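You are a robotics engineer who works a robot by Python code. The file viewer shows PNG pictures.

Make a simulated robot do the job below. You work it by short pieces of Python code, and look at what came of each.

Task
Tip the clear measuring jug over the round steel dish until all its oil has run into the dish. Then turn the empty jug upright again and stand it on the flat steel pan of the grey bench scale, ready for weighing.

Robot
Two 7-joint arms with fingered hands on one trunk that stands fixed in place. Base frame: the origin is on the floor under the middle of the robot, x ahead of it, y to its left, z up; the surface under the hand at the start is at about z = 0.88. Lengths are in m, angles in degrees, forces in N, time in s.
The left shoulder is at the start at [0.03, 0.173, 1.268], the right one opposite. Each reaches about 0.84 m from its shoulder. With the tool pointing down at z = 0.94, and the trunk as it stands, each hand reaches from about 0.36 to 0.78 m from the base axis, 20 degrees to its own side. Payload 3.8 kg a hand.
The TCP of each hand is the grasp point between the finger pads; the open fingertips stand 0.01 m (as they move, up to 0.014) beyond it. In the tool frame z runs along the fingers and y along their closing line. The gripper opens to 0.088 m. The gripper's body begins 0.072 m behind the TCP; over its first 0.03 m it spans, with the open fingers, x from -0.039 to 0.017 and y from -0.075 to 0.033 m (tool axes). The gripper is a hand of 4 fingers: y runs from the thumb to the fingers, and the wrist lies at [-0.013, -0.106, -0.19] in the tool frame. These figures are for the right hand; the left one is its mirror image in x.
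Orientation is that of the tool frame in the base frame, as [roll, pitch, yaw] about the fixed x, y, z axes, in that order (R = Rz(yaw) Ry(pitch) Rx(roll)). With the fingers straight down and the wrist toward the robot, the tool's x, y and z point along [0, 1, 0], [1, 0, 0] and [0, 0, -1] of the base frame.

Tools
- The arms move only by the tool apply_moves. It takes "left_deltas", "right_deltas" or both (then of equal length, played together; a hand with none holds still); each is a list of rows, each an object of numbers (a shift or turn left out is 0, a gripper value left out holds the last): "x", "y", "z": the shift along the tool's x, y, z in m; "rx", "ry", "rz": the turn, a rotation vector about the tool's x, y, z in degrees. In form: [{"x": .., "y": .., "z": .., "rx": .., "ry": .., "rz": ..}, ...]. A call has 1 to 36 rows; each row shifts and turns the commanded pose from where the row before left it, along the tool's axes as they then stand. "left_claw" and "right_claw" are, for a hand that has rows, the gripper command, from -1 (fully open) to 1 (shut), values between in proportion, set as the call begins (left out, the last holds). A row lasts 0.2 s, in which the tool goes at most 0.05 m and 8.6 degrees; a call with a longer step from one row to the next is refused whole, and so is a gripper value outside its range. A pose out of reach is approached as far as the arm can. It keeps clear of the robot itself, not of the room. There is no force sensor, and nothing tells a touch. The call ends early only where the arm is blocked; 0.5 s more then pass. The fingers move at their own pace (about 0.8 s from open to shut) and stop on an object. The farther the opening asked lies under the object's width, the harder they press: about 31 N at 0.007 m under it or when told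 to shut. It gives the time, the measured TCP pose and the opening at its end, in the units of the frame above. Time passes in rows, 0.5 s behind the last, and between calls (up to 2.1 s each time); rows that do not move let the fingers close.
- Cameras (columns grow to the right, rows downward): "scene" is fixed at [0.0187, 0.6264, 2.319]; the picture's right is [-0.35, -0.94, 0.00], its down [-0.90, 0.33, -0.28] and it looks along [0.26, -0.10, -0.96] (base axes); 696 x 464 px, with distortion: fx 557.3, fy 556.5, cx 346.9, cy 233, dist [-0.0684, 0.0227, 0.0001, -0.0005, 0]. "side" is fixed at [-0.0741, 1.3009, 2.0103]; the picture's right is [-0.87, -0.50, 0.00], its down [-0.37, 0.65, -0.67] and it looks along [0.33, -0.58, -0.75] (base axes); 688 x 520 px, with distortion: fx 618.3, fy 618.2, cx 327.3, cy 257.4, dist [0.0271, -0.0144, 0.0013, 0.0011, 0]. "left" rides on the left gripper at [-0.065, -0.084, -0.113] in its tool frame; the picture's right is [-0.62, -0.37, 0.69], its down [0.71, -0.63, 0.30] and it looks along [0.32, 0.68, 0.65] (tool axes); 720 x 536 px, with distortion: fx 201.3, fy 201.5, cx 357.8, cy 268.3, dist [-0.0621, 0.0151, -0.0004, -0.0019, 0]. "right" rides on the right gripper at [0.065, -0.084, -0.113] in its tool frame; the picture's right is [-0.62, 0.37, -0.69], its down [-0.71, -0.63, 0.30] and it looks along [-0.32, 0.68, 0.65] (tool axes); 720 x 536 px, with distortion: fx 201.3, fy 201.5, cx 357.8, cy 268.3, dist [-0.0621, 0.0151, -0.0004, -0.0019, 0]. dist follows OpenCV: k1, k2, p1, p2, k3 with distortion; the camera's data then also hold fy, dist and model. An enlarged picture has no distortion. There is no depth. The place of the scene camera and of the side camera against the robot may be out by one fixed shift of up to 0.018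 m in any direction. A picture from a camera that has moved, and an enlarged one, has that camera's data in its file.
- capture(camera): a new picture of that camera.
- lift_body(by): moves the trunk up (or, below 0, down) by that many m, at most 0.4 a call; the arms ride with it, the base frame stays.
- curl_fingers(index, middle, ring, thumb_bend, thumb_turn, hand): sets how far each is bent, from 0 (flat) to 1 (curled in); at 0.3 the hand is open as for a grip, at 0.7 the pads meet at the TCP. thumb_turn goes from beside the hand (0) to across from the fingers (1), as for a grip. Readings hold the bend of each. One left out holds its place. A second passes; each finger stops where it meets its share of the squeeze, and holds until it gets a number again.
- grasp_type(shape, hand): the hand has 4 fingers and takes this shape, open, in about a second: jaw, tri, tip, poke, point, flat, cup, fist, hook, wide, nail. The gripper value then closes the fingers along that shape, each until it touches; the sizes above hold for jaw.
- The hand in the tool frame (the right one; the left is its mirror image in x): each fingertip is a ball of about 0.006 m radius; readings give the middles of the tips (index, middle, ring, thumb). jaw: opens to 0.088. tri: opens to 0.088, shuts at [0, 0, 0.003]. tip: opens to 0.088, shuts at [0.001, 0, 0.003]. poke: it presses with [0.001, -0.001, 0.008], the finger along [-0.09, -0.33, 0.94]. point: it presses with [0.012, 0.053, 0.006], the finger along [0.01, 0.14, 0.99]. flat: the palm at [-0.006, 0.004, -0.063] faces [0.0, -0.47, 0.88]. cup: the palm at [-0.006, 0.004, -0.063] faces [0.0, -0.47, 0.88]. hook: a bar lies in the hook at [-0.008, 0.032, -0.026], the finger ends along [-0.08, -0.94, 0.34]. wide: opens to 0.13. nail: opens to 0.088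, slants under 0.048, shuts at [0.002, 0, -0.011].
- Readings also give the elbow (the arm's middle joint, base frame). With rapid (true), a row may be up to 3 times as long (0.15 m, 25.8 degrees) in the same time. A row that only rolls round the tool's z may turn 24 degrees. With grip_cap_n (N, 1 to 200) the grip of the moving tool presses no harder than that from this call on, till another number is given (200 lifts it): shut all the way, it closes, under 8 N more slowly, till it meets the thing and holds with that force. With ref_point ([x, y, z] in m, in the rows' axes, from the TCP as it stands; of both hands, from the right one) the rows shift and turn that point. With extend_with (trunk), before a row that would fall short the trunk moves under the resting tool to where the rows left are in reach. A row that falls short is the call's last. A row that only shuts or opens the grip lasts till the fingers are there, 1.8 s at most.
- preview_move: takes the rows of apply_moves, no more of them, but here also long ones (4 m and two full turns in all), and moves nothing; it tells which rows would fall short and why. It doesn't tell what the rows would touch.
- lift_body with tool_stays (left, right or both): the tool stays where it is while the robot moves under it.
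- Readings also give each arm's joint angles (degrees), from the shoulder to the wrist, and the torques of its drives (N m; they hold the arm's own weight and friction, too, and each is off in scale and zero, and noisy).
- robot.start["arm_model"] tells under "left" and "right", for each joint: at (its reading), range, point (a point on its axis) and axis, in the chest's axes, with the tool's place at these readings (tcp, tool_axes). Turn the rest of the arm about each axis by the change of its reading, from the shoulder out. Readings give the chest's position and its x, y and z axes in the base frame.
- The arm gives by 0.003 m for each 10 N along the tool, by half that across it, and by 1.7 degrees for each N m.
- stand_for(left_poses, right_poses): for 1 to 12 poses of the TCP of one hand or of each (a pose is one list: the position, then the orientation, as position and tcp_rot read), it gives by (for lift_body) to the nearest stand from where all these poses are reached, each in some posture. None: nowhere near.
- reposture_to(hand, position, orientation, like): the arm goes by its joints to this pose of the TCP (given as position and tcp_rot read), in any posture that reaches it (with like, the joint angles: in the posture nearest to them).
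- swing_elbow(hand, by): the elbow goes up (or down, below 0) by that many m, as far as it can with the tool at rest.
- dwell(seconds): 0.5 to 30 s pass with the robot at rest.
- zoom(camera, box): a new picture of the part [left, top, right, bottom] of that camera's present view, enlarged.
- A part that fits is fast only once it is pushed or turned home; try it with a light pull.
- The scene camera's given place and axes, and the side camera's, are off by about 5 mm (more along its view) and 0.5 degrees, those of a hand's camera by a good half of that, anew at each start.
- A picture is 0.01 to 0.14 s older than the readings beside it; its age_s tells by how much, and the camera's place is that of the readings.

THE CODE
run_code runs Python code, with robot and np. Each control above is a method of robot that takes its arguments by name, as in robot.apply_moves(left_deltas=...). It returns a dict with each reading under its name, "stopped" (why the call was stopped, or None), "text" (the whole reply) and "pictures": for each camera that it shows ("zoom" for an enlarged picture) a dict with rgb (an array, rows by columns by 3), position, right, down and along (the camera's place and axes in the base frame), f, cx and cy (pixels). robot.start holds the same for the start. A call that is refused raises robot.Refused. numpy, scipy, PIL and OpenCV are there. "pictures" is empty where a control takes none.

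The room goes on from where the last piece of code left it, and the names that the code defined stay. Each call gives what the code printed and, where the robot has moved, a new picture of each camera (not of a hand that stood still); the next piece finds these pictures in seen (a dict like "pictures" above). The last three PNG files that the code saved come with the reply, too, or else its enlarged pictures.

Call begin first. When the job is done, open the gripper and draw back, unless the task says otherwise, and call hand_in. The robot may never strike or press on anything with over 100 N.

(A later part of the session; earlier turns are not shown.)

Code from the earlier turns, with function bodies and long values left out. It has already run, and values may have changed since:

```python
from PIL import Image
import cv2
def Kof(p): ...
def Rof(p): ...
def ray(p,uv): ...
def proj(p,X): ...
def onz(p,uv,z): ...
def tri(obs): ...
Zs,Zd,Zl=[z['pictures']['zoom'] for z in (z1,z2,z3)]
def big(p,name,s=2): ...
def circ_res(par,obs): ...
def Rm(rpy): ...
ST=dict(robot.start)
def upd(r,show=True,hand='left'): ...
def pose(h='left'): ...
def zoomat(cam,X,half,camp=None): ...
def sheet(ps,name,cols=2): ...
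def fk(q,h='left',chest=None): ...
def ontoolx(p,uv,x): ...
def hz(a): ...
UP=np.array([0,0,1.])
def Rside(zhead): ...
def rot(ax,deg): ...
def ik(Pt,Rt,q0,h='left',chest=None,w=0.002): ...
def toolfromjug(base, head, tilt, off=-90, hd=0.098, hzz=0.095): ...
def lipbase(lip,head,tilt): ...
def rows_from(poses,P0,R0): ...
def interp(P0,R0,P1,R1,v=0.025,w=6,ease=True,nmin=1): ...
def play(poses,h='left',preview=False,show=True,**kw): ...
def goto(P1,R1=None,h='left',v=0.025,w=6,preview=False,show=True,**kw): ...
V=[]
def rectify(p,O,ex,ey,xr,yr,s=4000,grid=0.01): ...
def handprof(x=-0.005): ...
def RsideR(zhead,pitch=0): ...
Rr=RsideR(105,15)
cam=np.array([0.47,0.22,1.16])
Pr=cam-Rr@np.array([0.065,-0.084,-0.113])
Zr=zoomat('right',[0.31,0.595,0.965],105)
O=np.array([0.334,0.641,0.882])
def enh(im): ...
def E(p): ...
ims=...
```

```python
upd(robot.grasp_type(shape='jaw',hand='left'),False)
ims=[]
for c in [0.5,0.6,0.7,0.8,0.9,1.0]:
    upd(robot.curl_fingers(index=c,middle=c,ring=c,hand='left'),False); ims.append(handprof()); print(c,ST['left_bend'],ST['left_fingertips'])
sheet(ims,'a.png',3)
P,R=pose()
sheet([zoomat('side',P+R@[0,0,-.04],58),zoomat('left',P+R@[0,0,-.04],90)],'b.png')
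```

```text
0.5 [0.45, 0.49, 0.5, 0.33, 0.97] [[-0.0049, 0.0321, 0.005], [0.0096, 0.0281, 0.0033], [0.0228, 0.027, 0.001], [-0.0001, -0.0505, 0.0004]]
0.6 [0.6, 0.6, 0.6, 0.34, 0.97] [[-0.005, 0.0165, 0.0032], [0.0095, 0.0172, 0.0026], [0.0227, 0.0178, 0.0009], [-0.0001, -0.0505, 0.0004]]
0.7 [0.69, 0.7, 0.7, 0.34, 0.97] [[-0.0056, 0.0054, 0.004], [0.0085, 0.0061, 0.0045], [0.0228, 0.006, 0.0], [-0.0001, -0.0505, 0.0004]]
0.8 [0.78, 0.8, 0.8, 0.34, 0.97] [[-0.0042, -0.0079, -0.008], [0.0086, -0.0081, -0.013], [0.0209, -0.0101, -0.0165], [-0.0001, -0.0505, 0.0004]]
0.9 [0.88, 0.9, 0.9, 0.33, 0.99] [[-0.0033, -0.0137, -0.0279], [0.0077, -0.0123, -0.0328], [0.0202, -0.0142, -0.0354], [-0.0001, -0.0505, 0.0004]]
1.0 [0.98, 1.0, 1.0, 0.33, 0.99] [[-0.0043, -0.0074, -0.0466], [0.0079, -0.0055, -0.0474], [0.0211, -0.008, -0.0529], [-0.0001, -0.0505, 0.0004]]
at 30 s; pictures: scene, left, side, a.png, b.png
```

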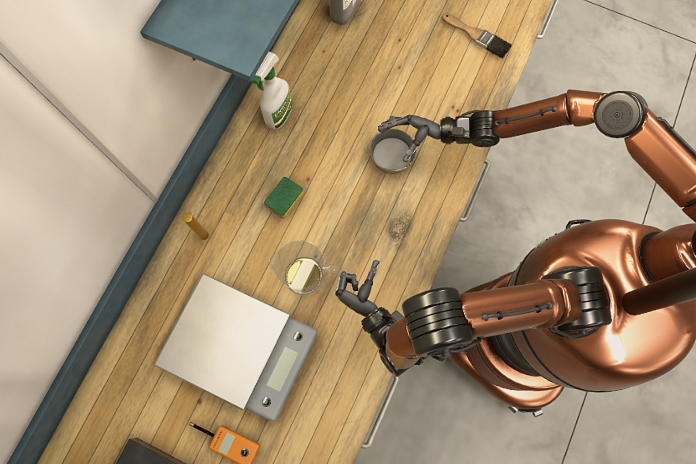

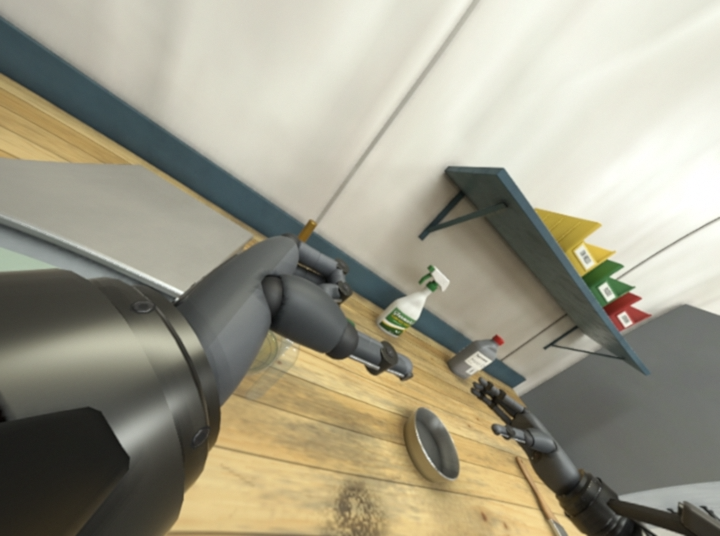

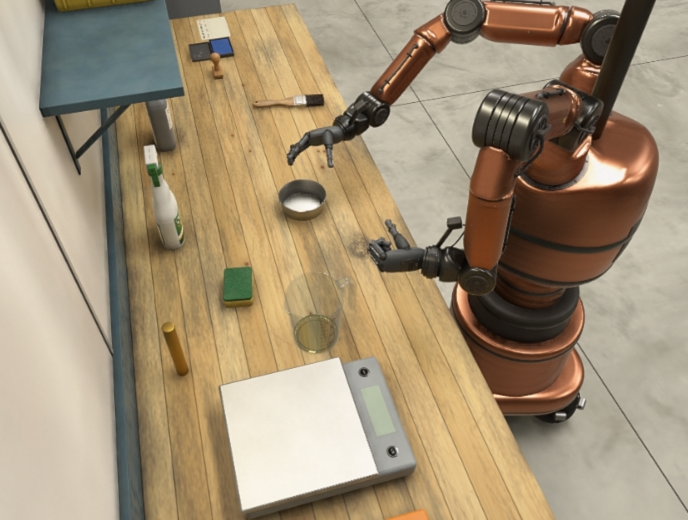

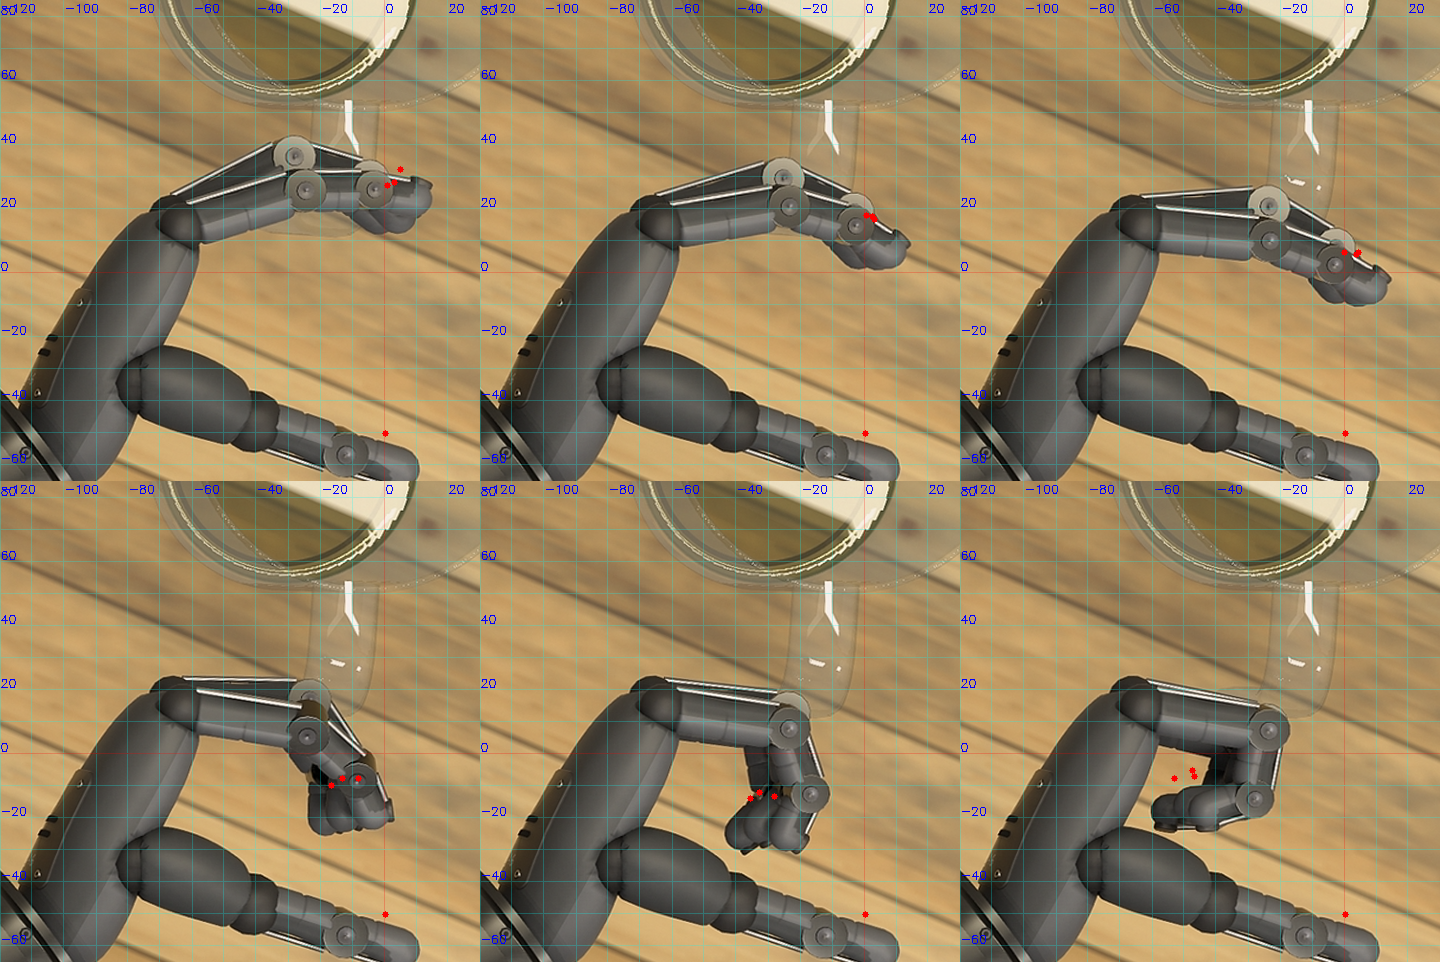

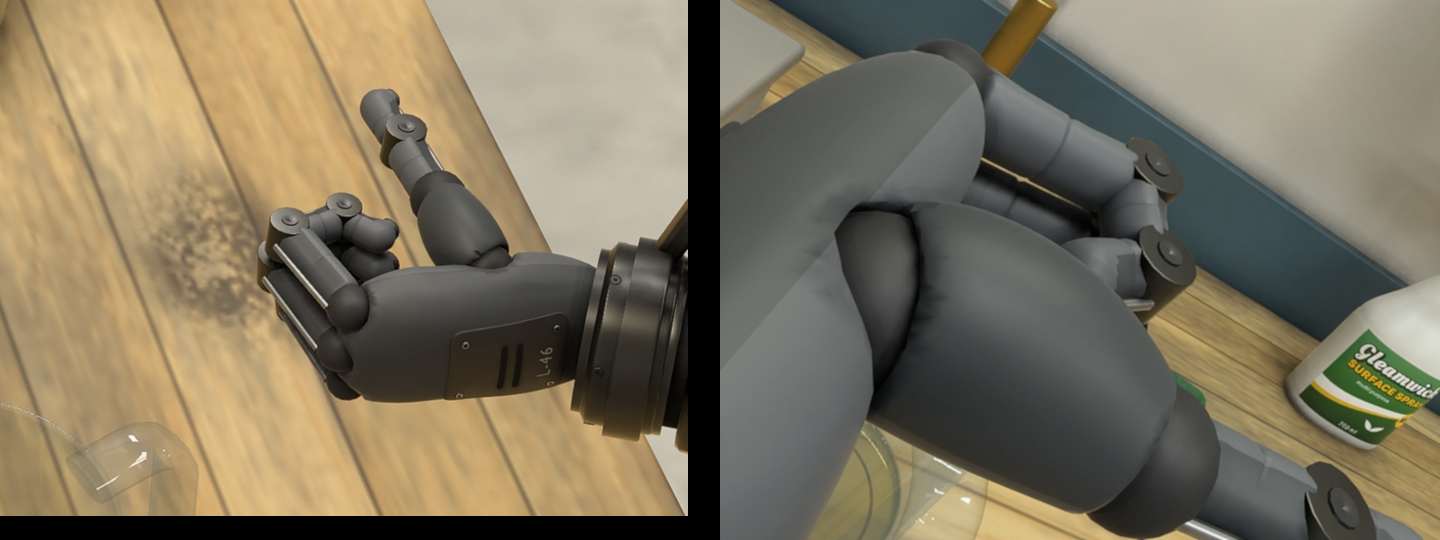

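```python
upd(robot.grasp_type(shape='hook',hand='left'),False)
upd(robot.curl_fingers(index=.58,middle=.58,ring=.58,thumb_bend=.3,thumb_turn=.97,hand='left'),False); print(ST['left_shape'],ST['left_bend'],ST['left_fingertips'])
ims=[handprof()]
r=upd(robot.apply_moves(left_deltas=[{'z':0.0005}],left_claw=1,grip_cap_n=3),False); print(r['t'],ST['left_shape'],ST['left_bend'],ST['left_fingertips']); ims.append(handprof())
for i in range(2):
    r=upd(robot.dwell(seconds=.5),False); print(r['t'],ST['left_bend'],ST['left_fingertips']); ims.append(handprof())
r=upd(robot.apply_moves(left_deltas=[{'z':-0.0005}],left_claw=1,grip_cap_n=200),False); print(r['t'],ST['left_bend'],ST['left_fingertips']); ims.append(handprof())
upd(robot.curl_fingers(thumb_bend=.3,thumb_turn=.97,hand='left'),False); print(ST['left_bend'],ST['left_fingertips']); ims.append(handprof())
sheet(ims,'a.png',3)
```

```text
fingers [0.71, 0.57, 0.57, 0.34, 0.46] [[-0.0046, 0.01, -0.0017], [0.0083, 0.0187, 0.0025], [0.023, 0.0201, 0.0002], [-0.0603, -0.0453, -0.0169]]
37.9 hook [0.93, 0.91, 0.91, 0.81, 0.13] [[-0.006, 0.0015, -0.0422], [0.0084, 0.0027, -0.0388], [0.0228, 0.0003, -0.0428], [-0.0378, 0.0419, -0.036]]
38.4 [0.93, 0.91, 0.91, 0.81, 0.13] [[-0.006, 0.0015, -0.0422], [0.0084, 0.0027, -0.0388], [0.0228, 0.0003, -0.0428], [-0.0378, 0.0419, -0.036]]
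38.9 [0.93, 0.91, 0.91, 0.81, 0.13] [[-0.006, 0.0015, -0.0422], [0.0084, 0.0027, -0.0388], [0.0228, 0.0003, -0.0428], [-0.0378, 0.0419, -0.036]]
39.6 [0.94, 0.93, 0.92, 0.8, 0.13] [[-0.0058, 0.002, -0.0426], [0.0072, 0.0021, -0.0413], [0.0233, 0.0, -0.0443], [-0.0361, 0.0427, -0.0367]]
[0.96, 0.96, 0.94, 0.33, 0.51] [[-0.0053, 0.0022, -0.0455], [0.0079, 0.0013, -0.0441], [0.0229, -0.0001, -0.046], [-0.0579, -0.0431, -0.015]]
at 41 s; pictures: scene, left, side, a.png
```

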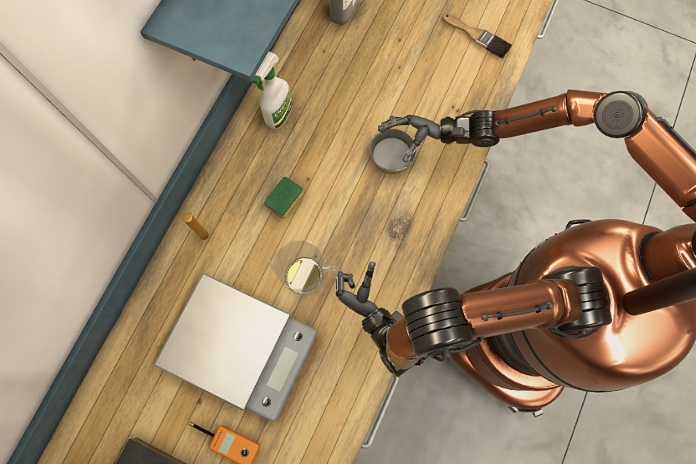

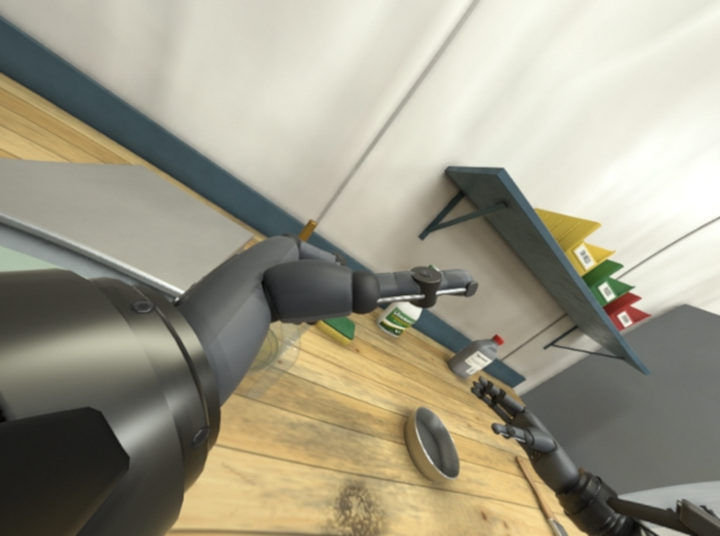

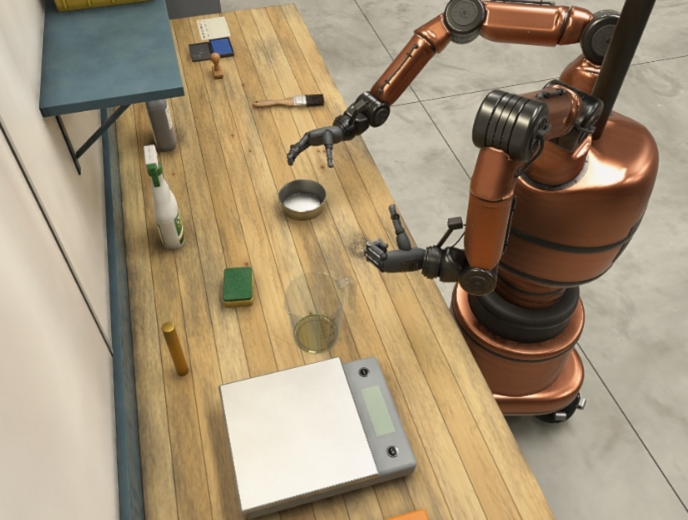

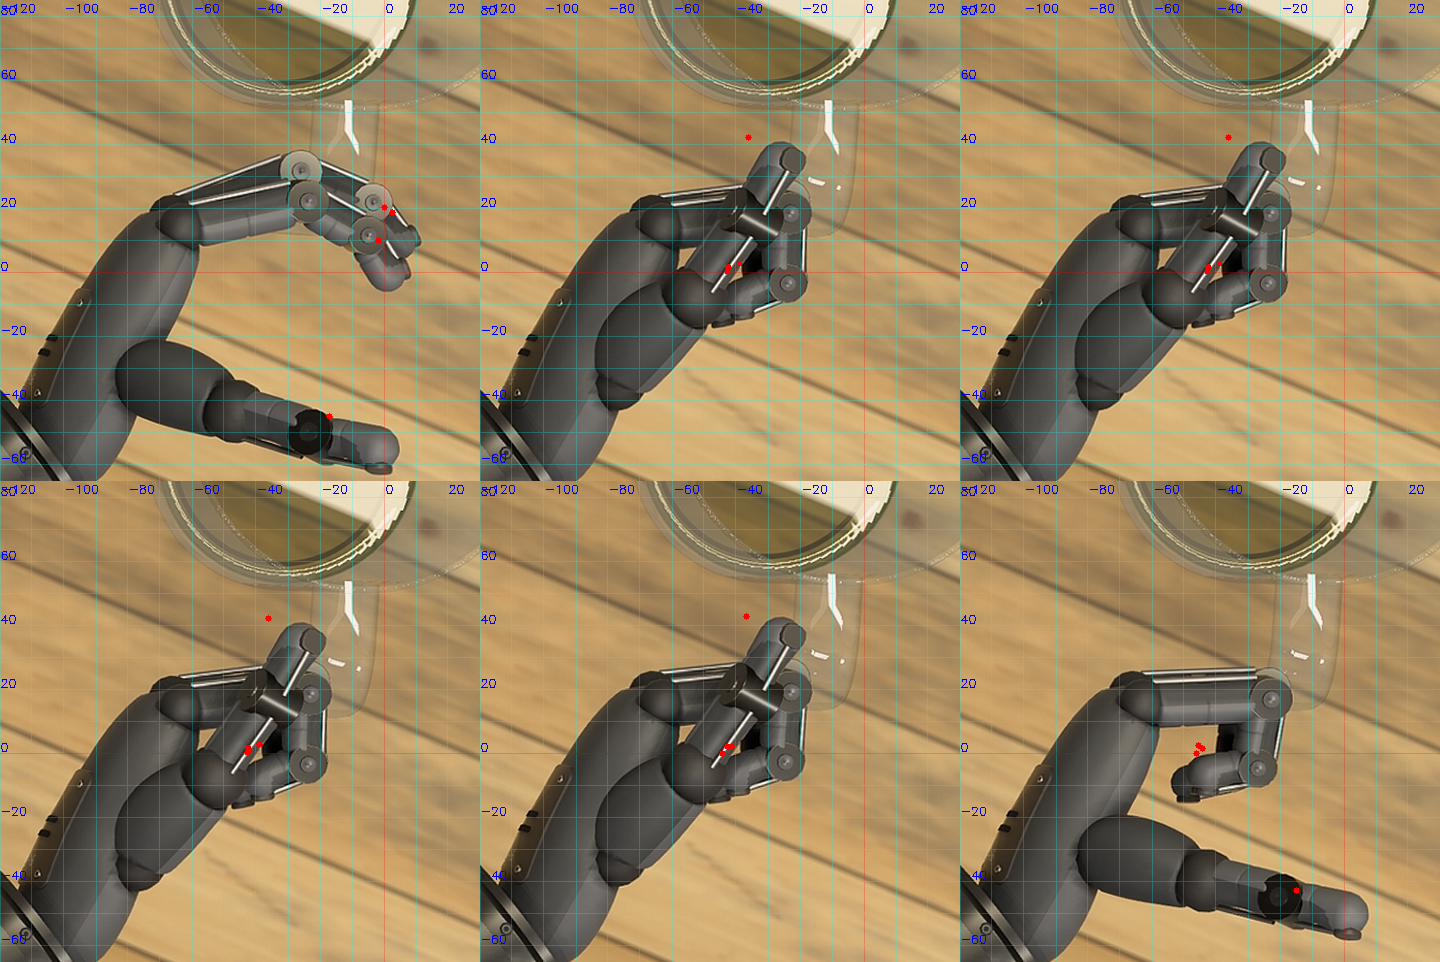

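```python
upd(robot.curl_fingers(index=.55,middle=.55,ring=.55,thumb_bend=.3,thumb_turn=.6,hand='left'),False)
upd(robot.curl_fingers(index=.55,middle=.55,ring=.55,thumb_bend=.3,thumb_turn=.6,hand='left'),False);print(ST['left_bend'],ST['left_fingertips'])
# jug model in jug frame (X spout, Z up)
th=np.linspace(0,2*np.pi,73)
def jugmodel():
    L=[]
    rr=0.0595+0.011*np.exp(-(np.minimum(th,2*np.pi-th)/0.3)**2)
    L.append(np.c_[rr*np.cos(th),rr*np.sin(th),0*th+0.146])
    L.append(np.c_[.051*np.cos(th),.051*np.sin(th),0*th+0.003])
    for z,r in [(0.04,.0952),(0.08,.096),(0.115,.097)]:
        L.append(np.c_[-r+.0045*np.cos(th),.011*np.sin(th),0*th+z])
    L.append(np.array([[-.095,0,.03],[-.097,0,.115],[-.092,0,.129],[-.08,0,.135],[-.058,0,.135]]))
    return L
JM=jugmodel()
def overlay(p,Oj,Rj,extra=[],e=True):
    im=(enh(p['rgb']) if e else p['rgb']).copy()
    for l in [Oj+l@Rj.T for l in JM]+extra:
        uv=proj(p,l); cv2.polylines(im,[(uv*8).astype('int32')],False,(0,80,255),1,cv2.LINE_AA,3)
    return im
RJ=rot(UP,64)
sheet([overlay(p,O,RJ) for p in (V[0],Zr,Zl,Zd)],'a.png')
```

```text
[0.73, 0.59, 0.62, 0.35, 0.6] [[-0.0055, 0.009, -0.0062], [0.0085, 0.0201, 0.0016], [0.0226, 0.0179, -0.0029], [-0.0488, -0.0494, -0.0113]]
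at 43 s; pictures: scene, side, a.png
```

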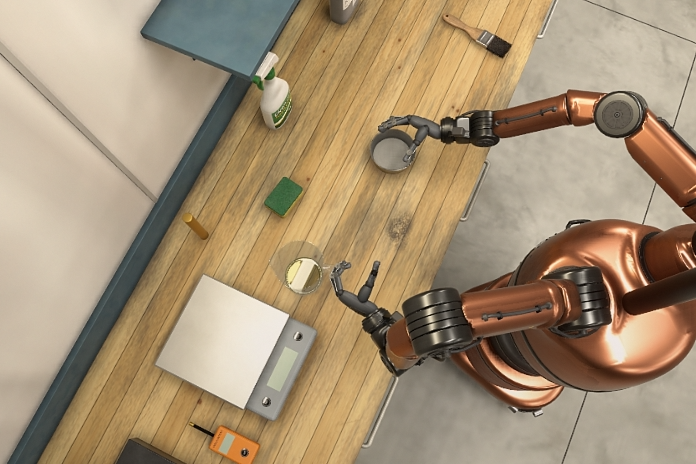

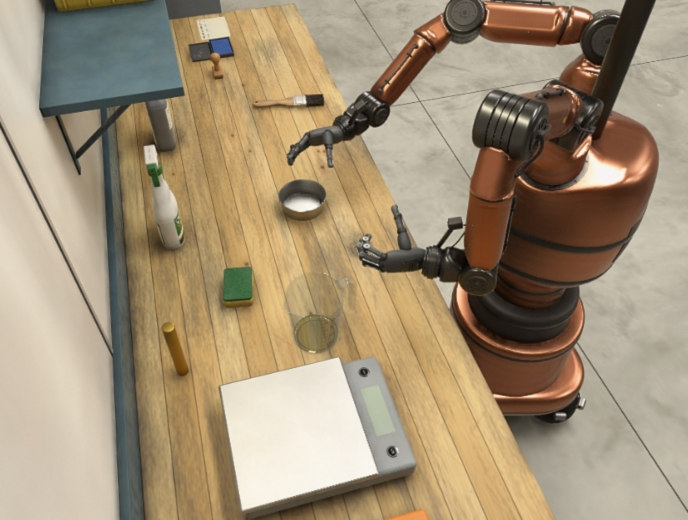

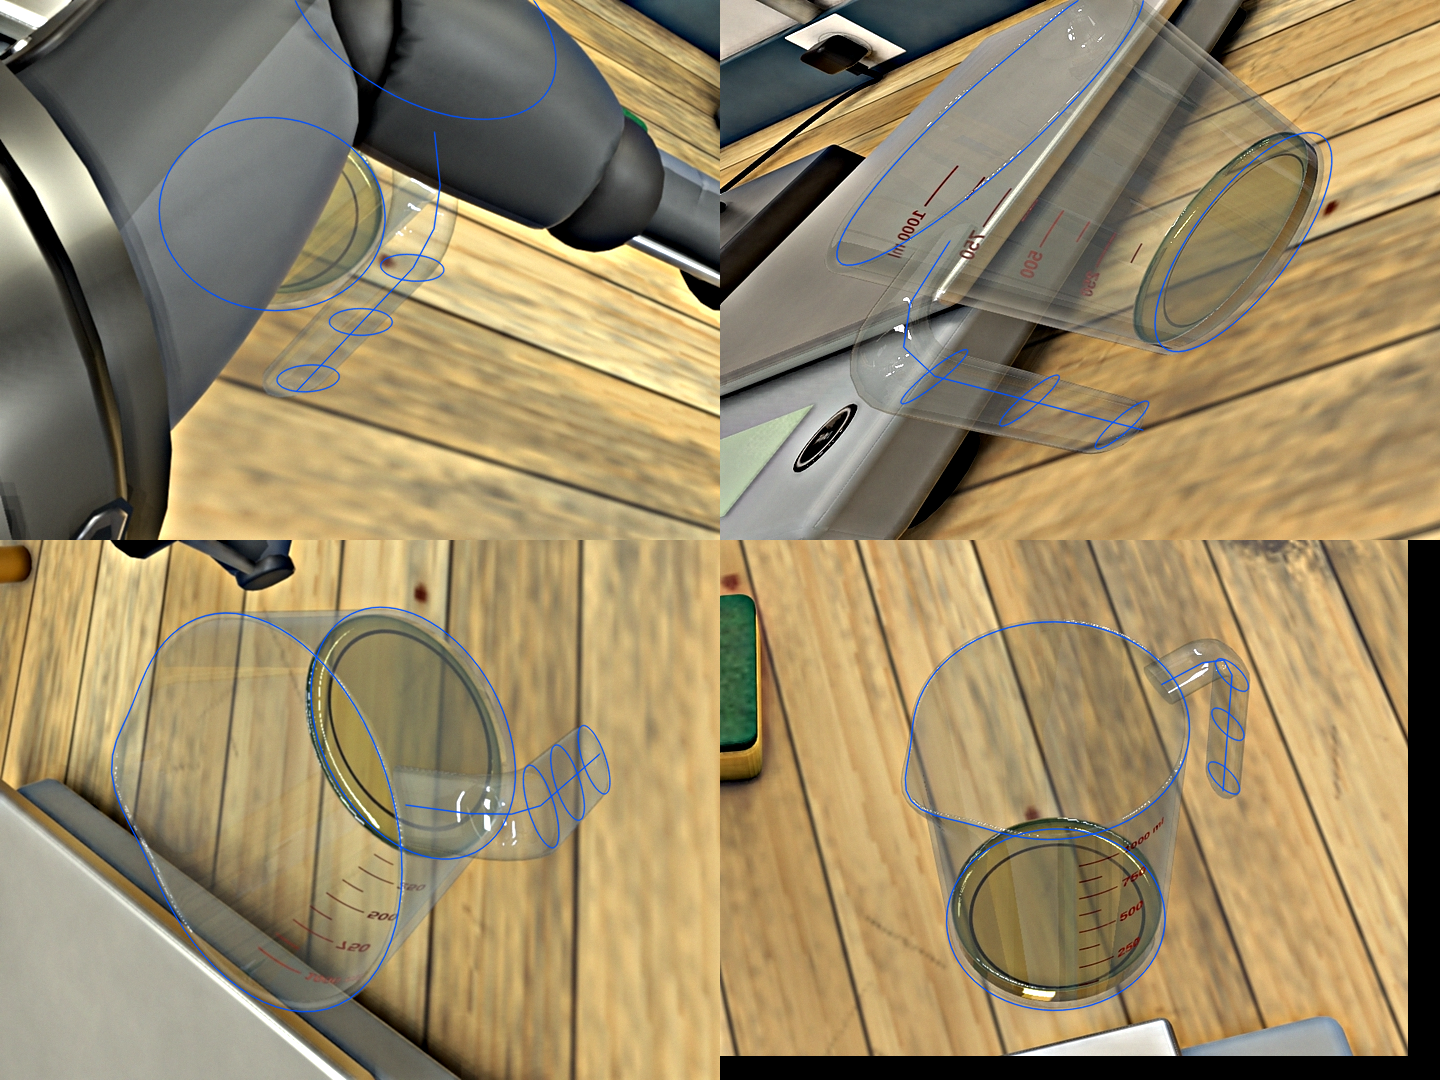

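```python
upd(robot.grasp_type(shape='hook',hand='left'),False);print(ST['left_bend'],ST['left_fingertips'])
upd(robot.curl_fingers(index=.3,middle=.3,ring=.3,thumb_bend=.3,thumb_turn=.6,hand='left'),False);print(ST['left_bend'],ST['left_fingertips'])
ims=[handprof()]
upd(robot.curl_fingers(index=.55,middle=.55,ring=.55,thumb_bend=.3,thumb_turn=.6,hand='left'),False);print(ST['left_bend'],ST['left_fingertips'])
ims.append(handprof())
sheet(ims,'a.png',3)
```

```text
[0.6, 0.53, 0.58, 0.74, 0.18] [[-0.0077, 0.0265, -0.0131], [0.0095, 0.0319, -0.0074], [0.0241, 0.026, -0.013], [-0.0449, 0.0383, -0.0335]]
[0.62, 0.35, 0.43, 0.33, 0.44] [[-0.0059, 0.0199, -0.002], [0.0091, 0.0445, 0.0018], [0.0229, 0.0366, -0.0015], [-0.0618, -0.043, -0.0174]]
[0.54, 0.55, 0.55, 0.33, 0.59] [[-0.0046, 0.0221, 0.0035], [0.0085, 0.0218, 0.0034], [0.023, 0.0227, -0.0002], [-0.0497, -0.049, -0.0105]]
at 47 s; pictures: scene, left, side, a.png
```

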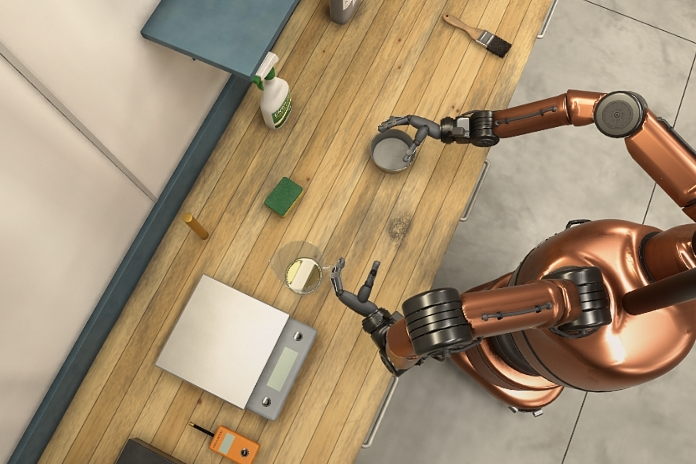

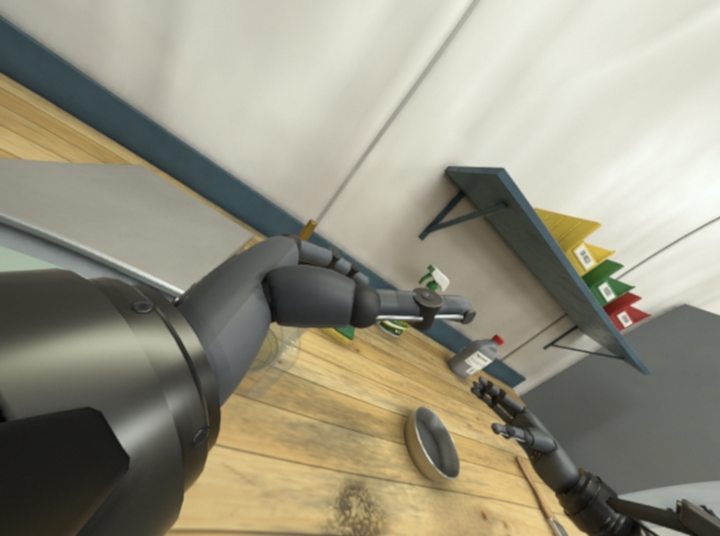

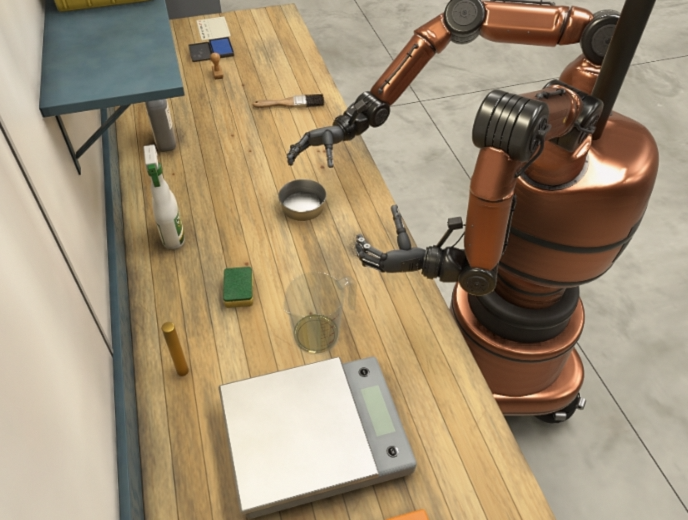

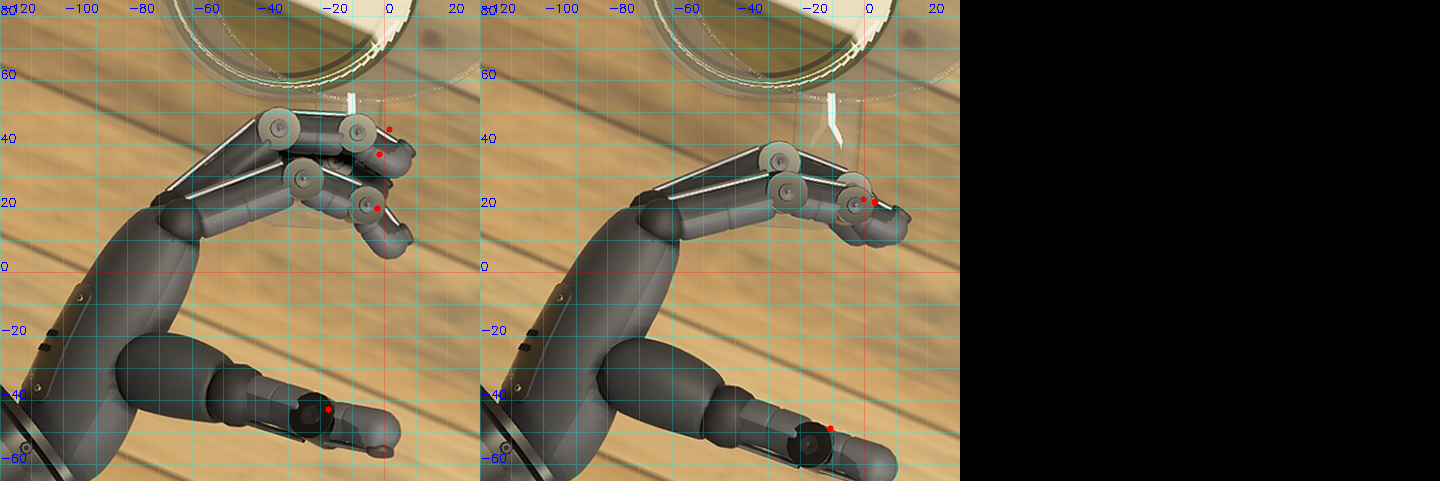

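```python
RG=Rside(-26); Hc=O+RJ@np.array([-0.0968,0,0.107])
def Ph(yh,zh,dz=0): return Hc-RG@np.array([0,yh,zh])+UP*dz
print(Ph(.006,.04))
P0,R0=pose()
path=interp(P0,R0,Ph(.006,.04,.10),RG)+interp(Ph(.006,.04,.10),RG,Ph(.006,.04),RG,v=.015)
play(path,preview=True); play(path)
def look(X=None,hl=110,hr=80):
    X=Hc if X is None else X
    return [zoomat('left',X,hl),zoomat('right',X,hr),zoomat('scene',X,58),zoomat('side',X,58)]
L=look()
sheet([overlay(p,O,RJ) for p in L],'a.png')
```

```text
[0.253  0.5661 0.989 ]
every row is in reach
left fingertips at the last pose, as now bent (base frame): [[0.266, 0.585, 0.994], [0.265, 0.584, 0.98], [0.262, 0.587, 0.966], [0.221, 0.527, 1.039]]
t 49.3 stopped None
  position [0.2531, 0.5655, 0.9888]
  tcp_rot [69.8, 89.8, 44.2]
  gripper_width 0.0704
  bend [0.54, 0.55, 0.55, 0.34, 0.59]
  fingertips [[-0.0046, 0.0221, 0.0035], [0.0085, 0.0218, 0.0034], [0.023, 0.0227, -0.0002], [-0.0497, -0.049, -0.0105]]
  joint angles [82.2, 64.0, -9.7, 92.8, 108.1, 95.8, -84.7]
  joint torques [0.14, -19.84, 0.15, -1.2, 0.15, 0.76, 0.0]
  elbow [0.0662, 0.4984, 1.2695]
at 49 s; pictures: scene, left, side, a.png
```

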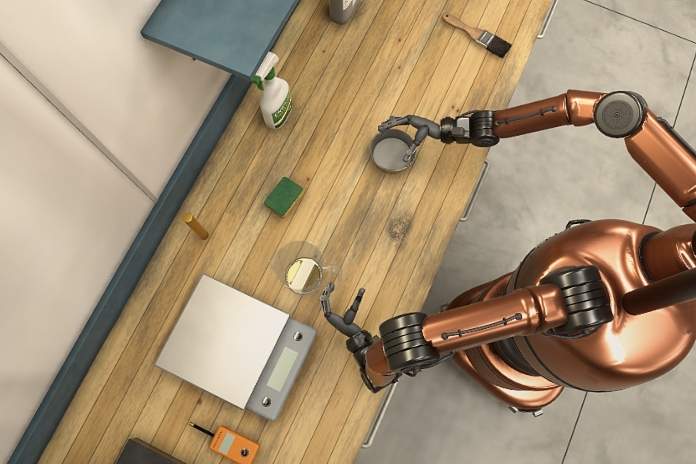

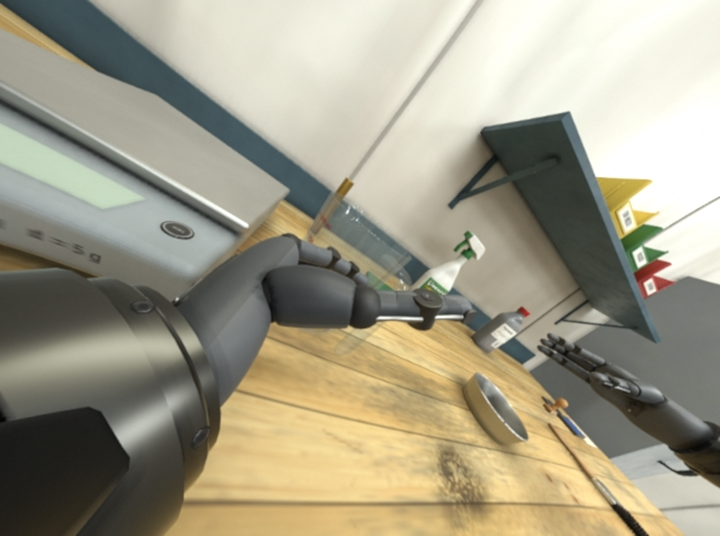

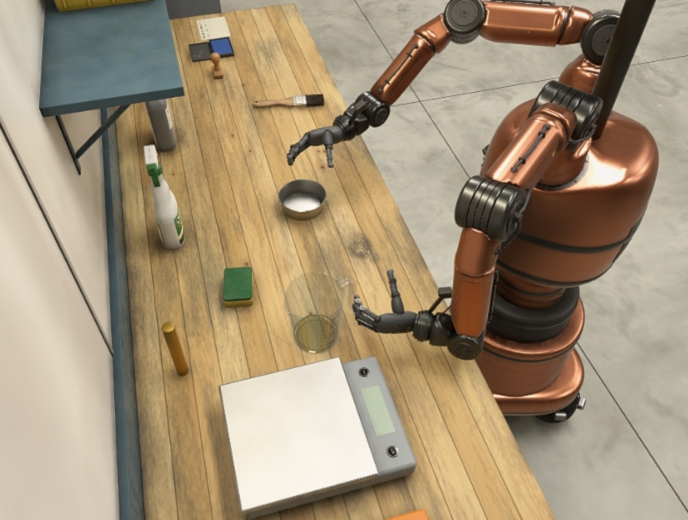

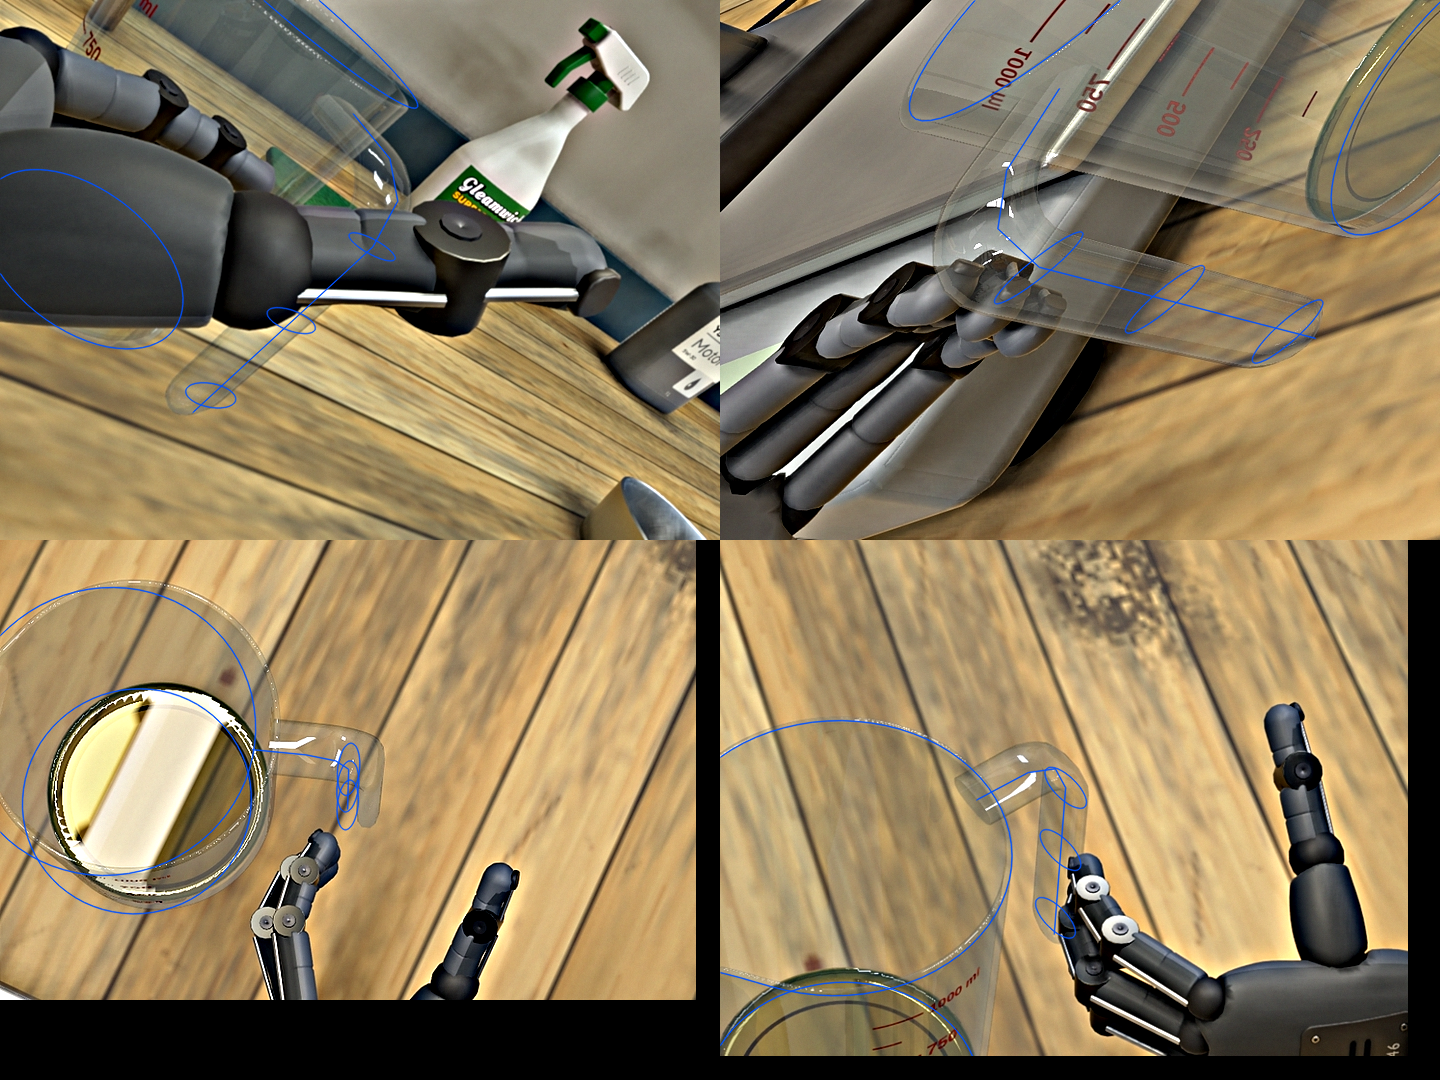

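```python
wp=[(.007,.03),(.008,.02),(.008,.01),(.008,0.0),(.0095,-.01),(.0115,-.02),(.013,-.03),(.0135,-.038),(.0135,-.044),(.013,-.047)]
play([(Ph(a,b),RG) for a,b in wp])
L=look()
sheet([overlay(p,O,RJ) for p in L],'a.png')
Image.fromarray(handprof()).resize((960,960),Image.LANCZOS).save('b.png')
```

```text
t 51.6 stopped None
  position [0.3282, 0.5227, 0.9892]
  tcp_rot [-79.3, 89.6, -105.5]
  gripper_width 0.0704
  bend [0.54, 0.55, 0.55, 0.34, 0.59]
  fingertips [[-0.0046, 0.0221, 0.0035], [0.0085, 0.0218, 0.0034], [0.023, 0.0227, -0.0002], [-0.0497, -0.049, -0.0105]]
  joint angles [75.1, 63.1, -5.1, 99.9, 114.2, 90.9, -91.9]
  joint torques [-0.78, -19.2, 0.87, -1.32, -0.01, 0.78, 0.03]
  elbow [0.1049, 0.491, 1.2771]
at 52 s; pictures: scene, left, side, a.png, b.png
```

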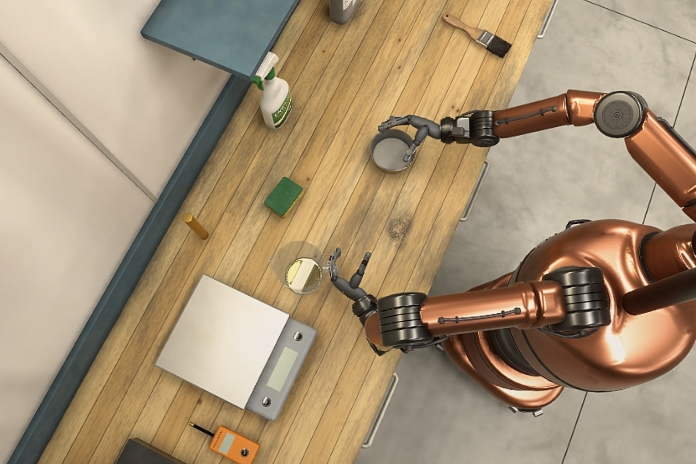

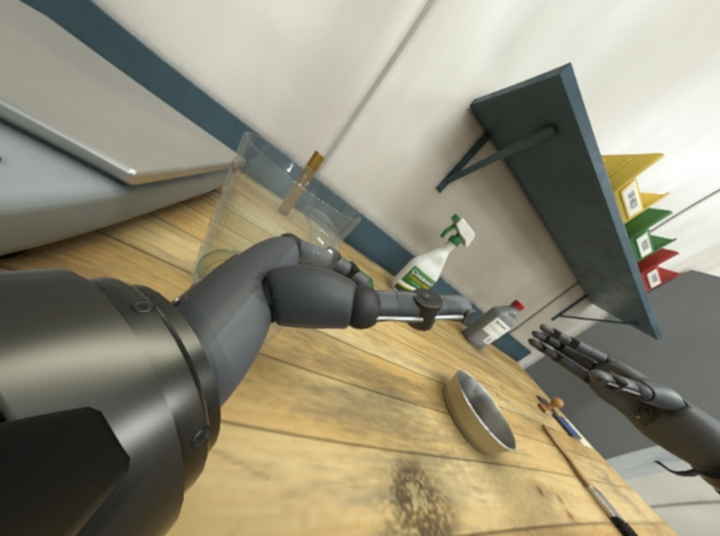

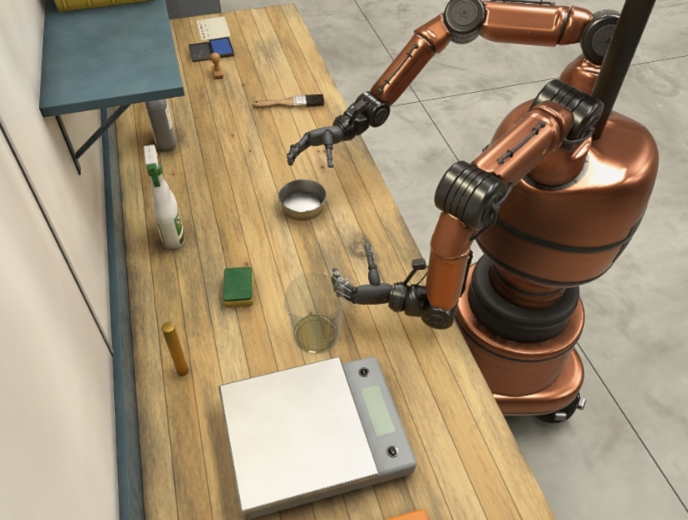

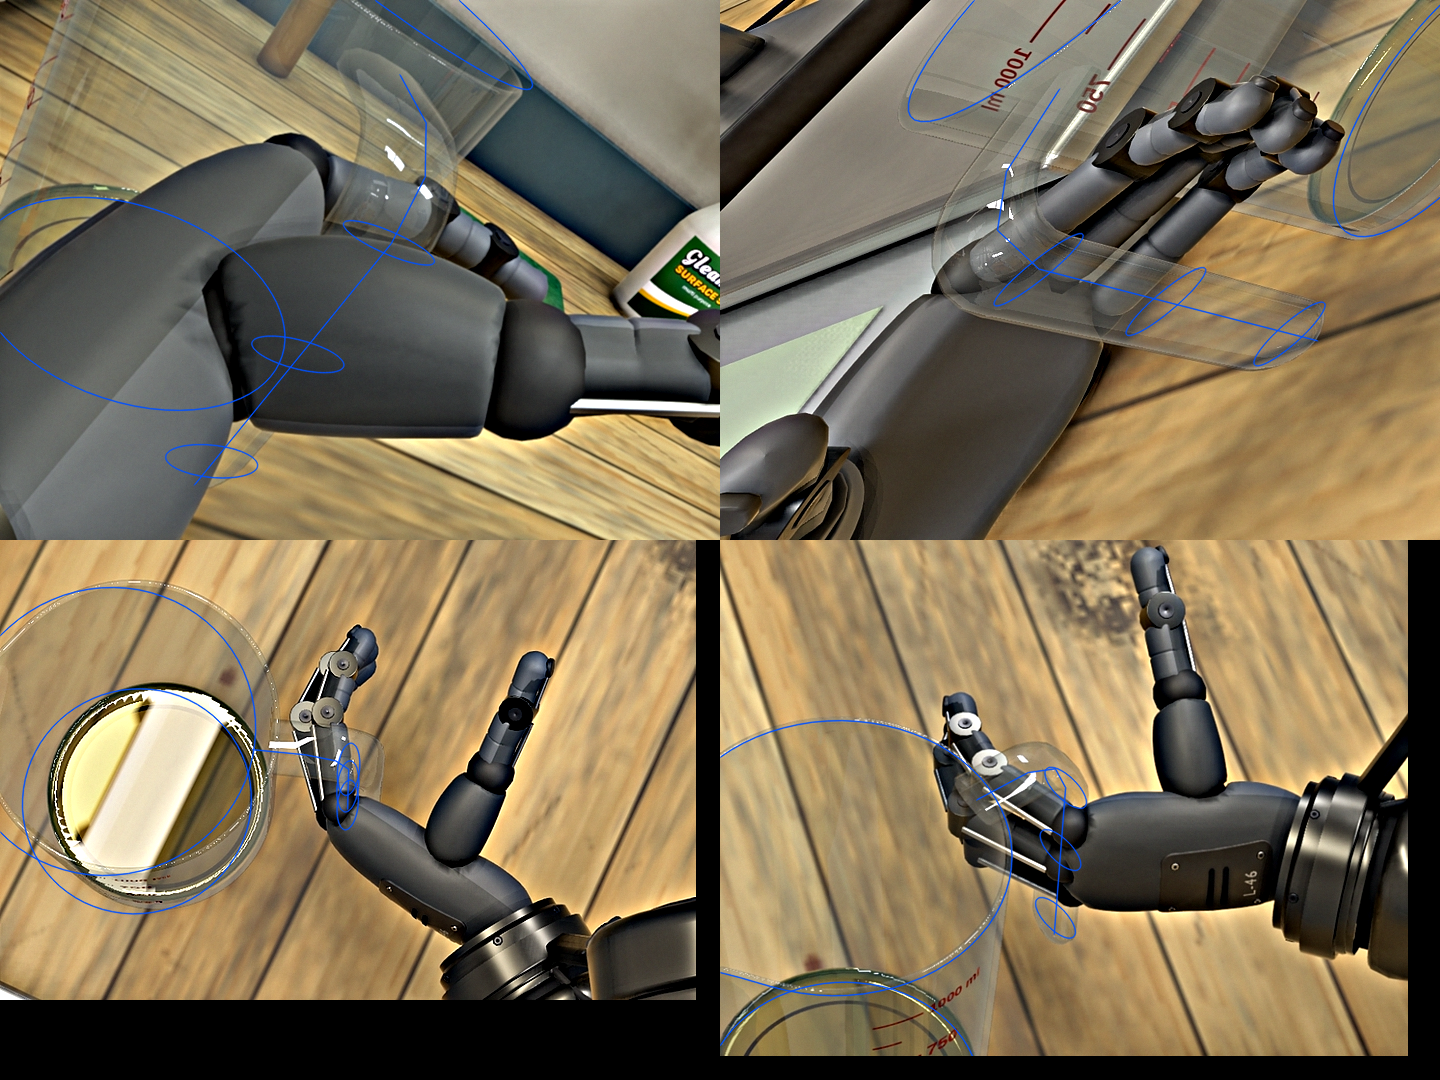

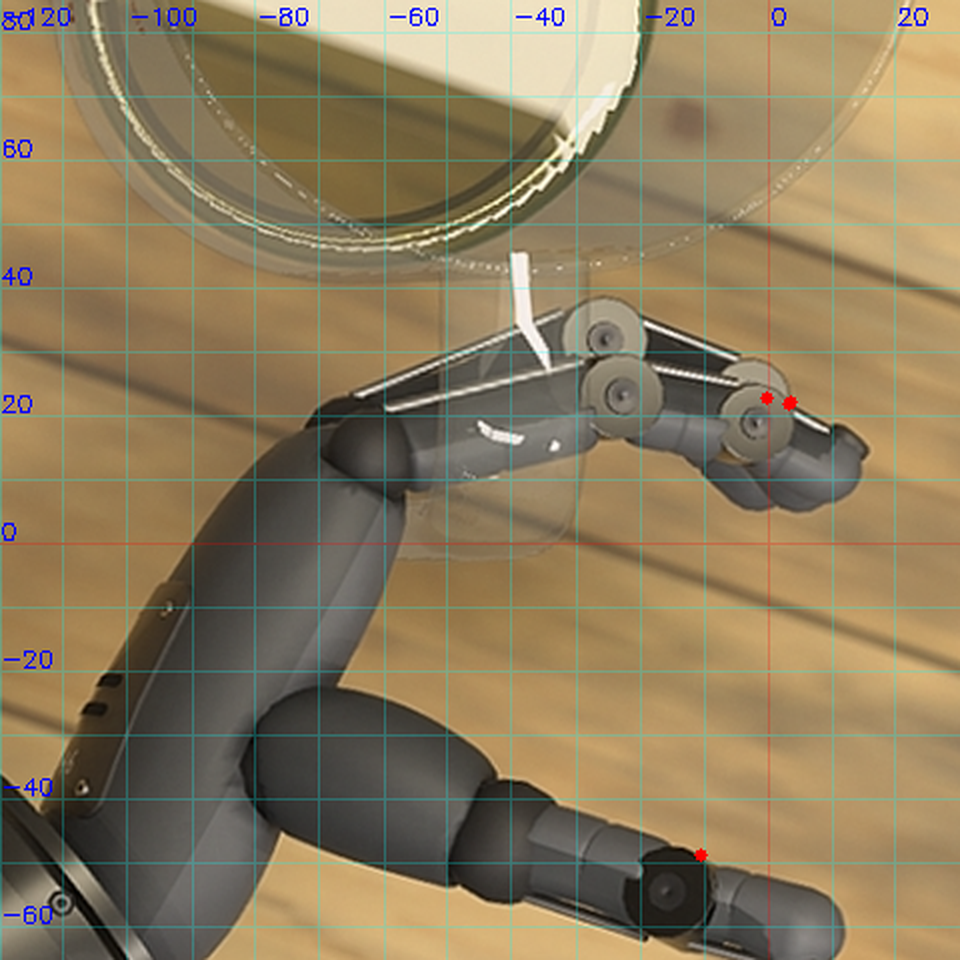

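```python
play([(Ph(.014,-.048,.002),RG),(Ph(.015,-.0485,.004),RG)],show=False)
upd(robot.apply_moves(left_deltas=[{}]*4,left_claw=0.1,grip_cap_n=6))
L=look()
sheet([overlay(p,O,RJ) for p in L],'a.png')
```

```text
t 54.8 stopped None
  position [0.3284, 0.5183, 0.9928]
  tcp_rot [-178.7, 89.6, 155.1]
  gripper_width 0.0269
  bend [0.76, 0.77, 0.77, 0.78, 0.13]
  fingertips [[-0.0061, 0.0107, -0.0191], [0.0087, 0.0084, -0.0183], [0.0227, 0.0074, -0.0223], [-0.0372, 0.0416, -0.0365]]
  joint angles [74.9, 62.2, -5.2, 101.5, 114.3, 91.0, -93.2]
  joint torques [-0.82, -18.62, 0.84, -1.07, -0.07, 0.87, 0.0]
  elbow [0.1063, 0.4884, 1.2789]
at 55 s; pictures: scene, left, side, a.png
```

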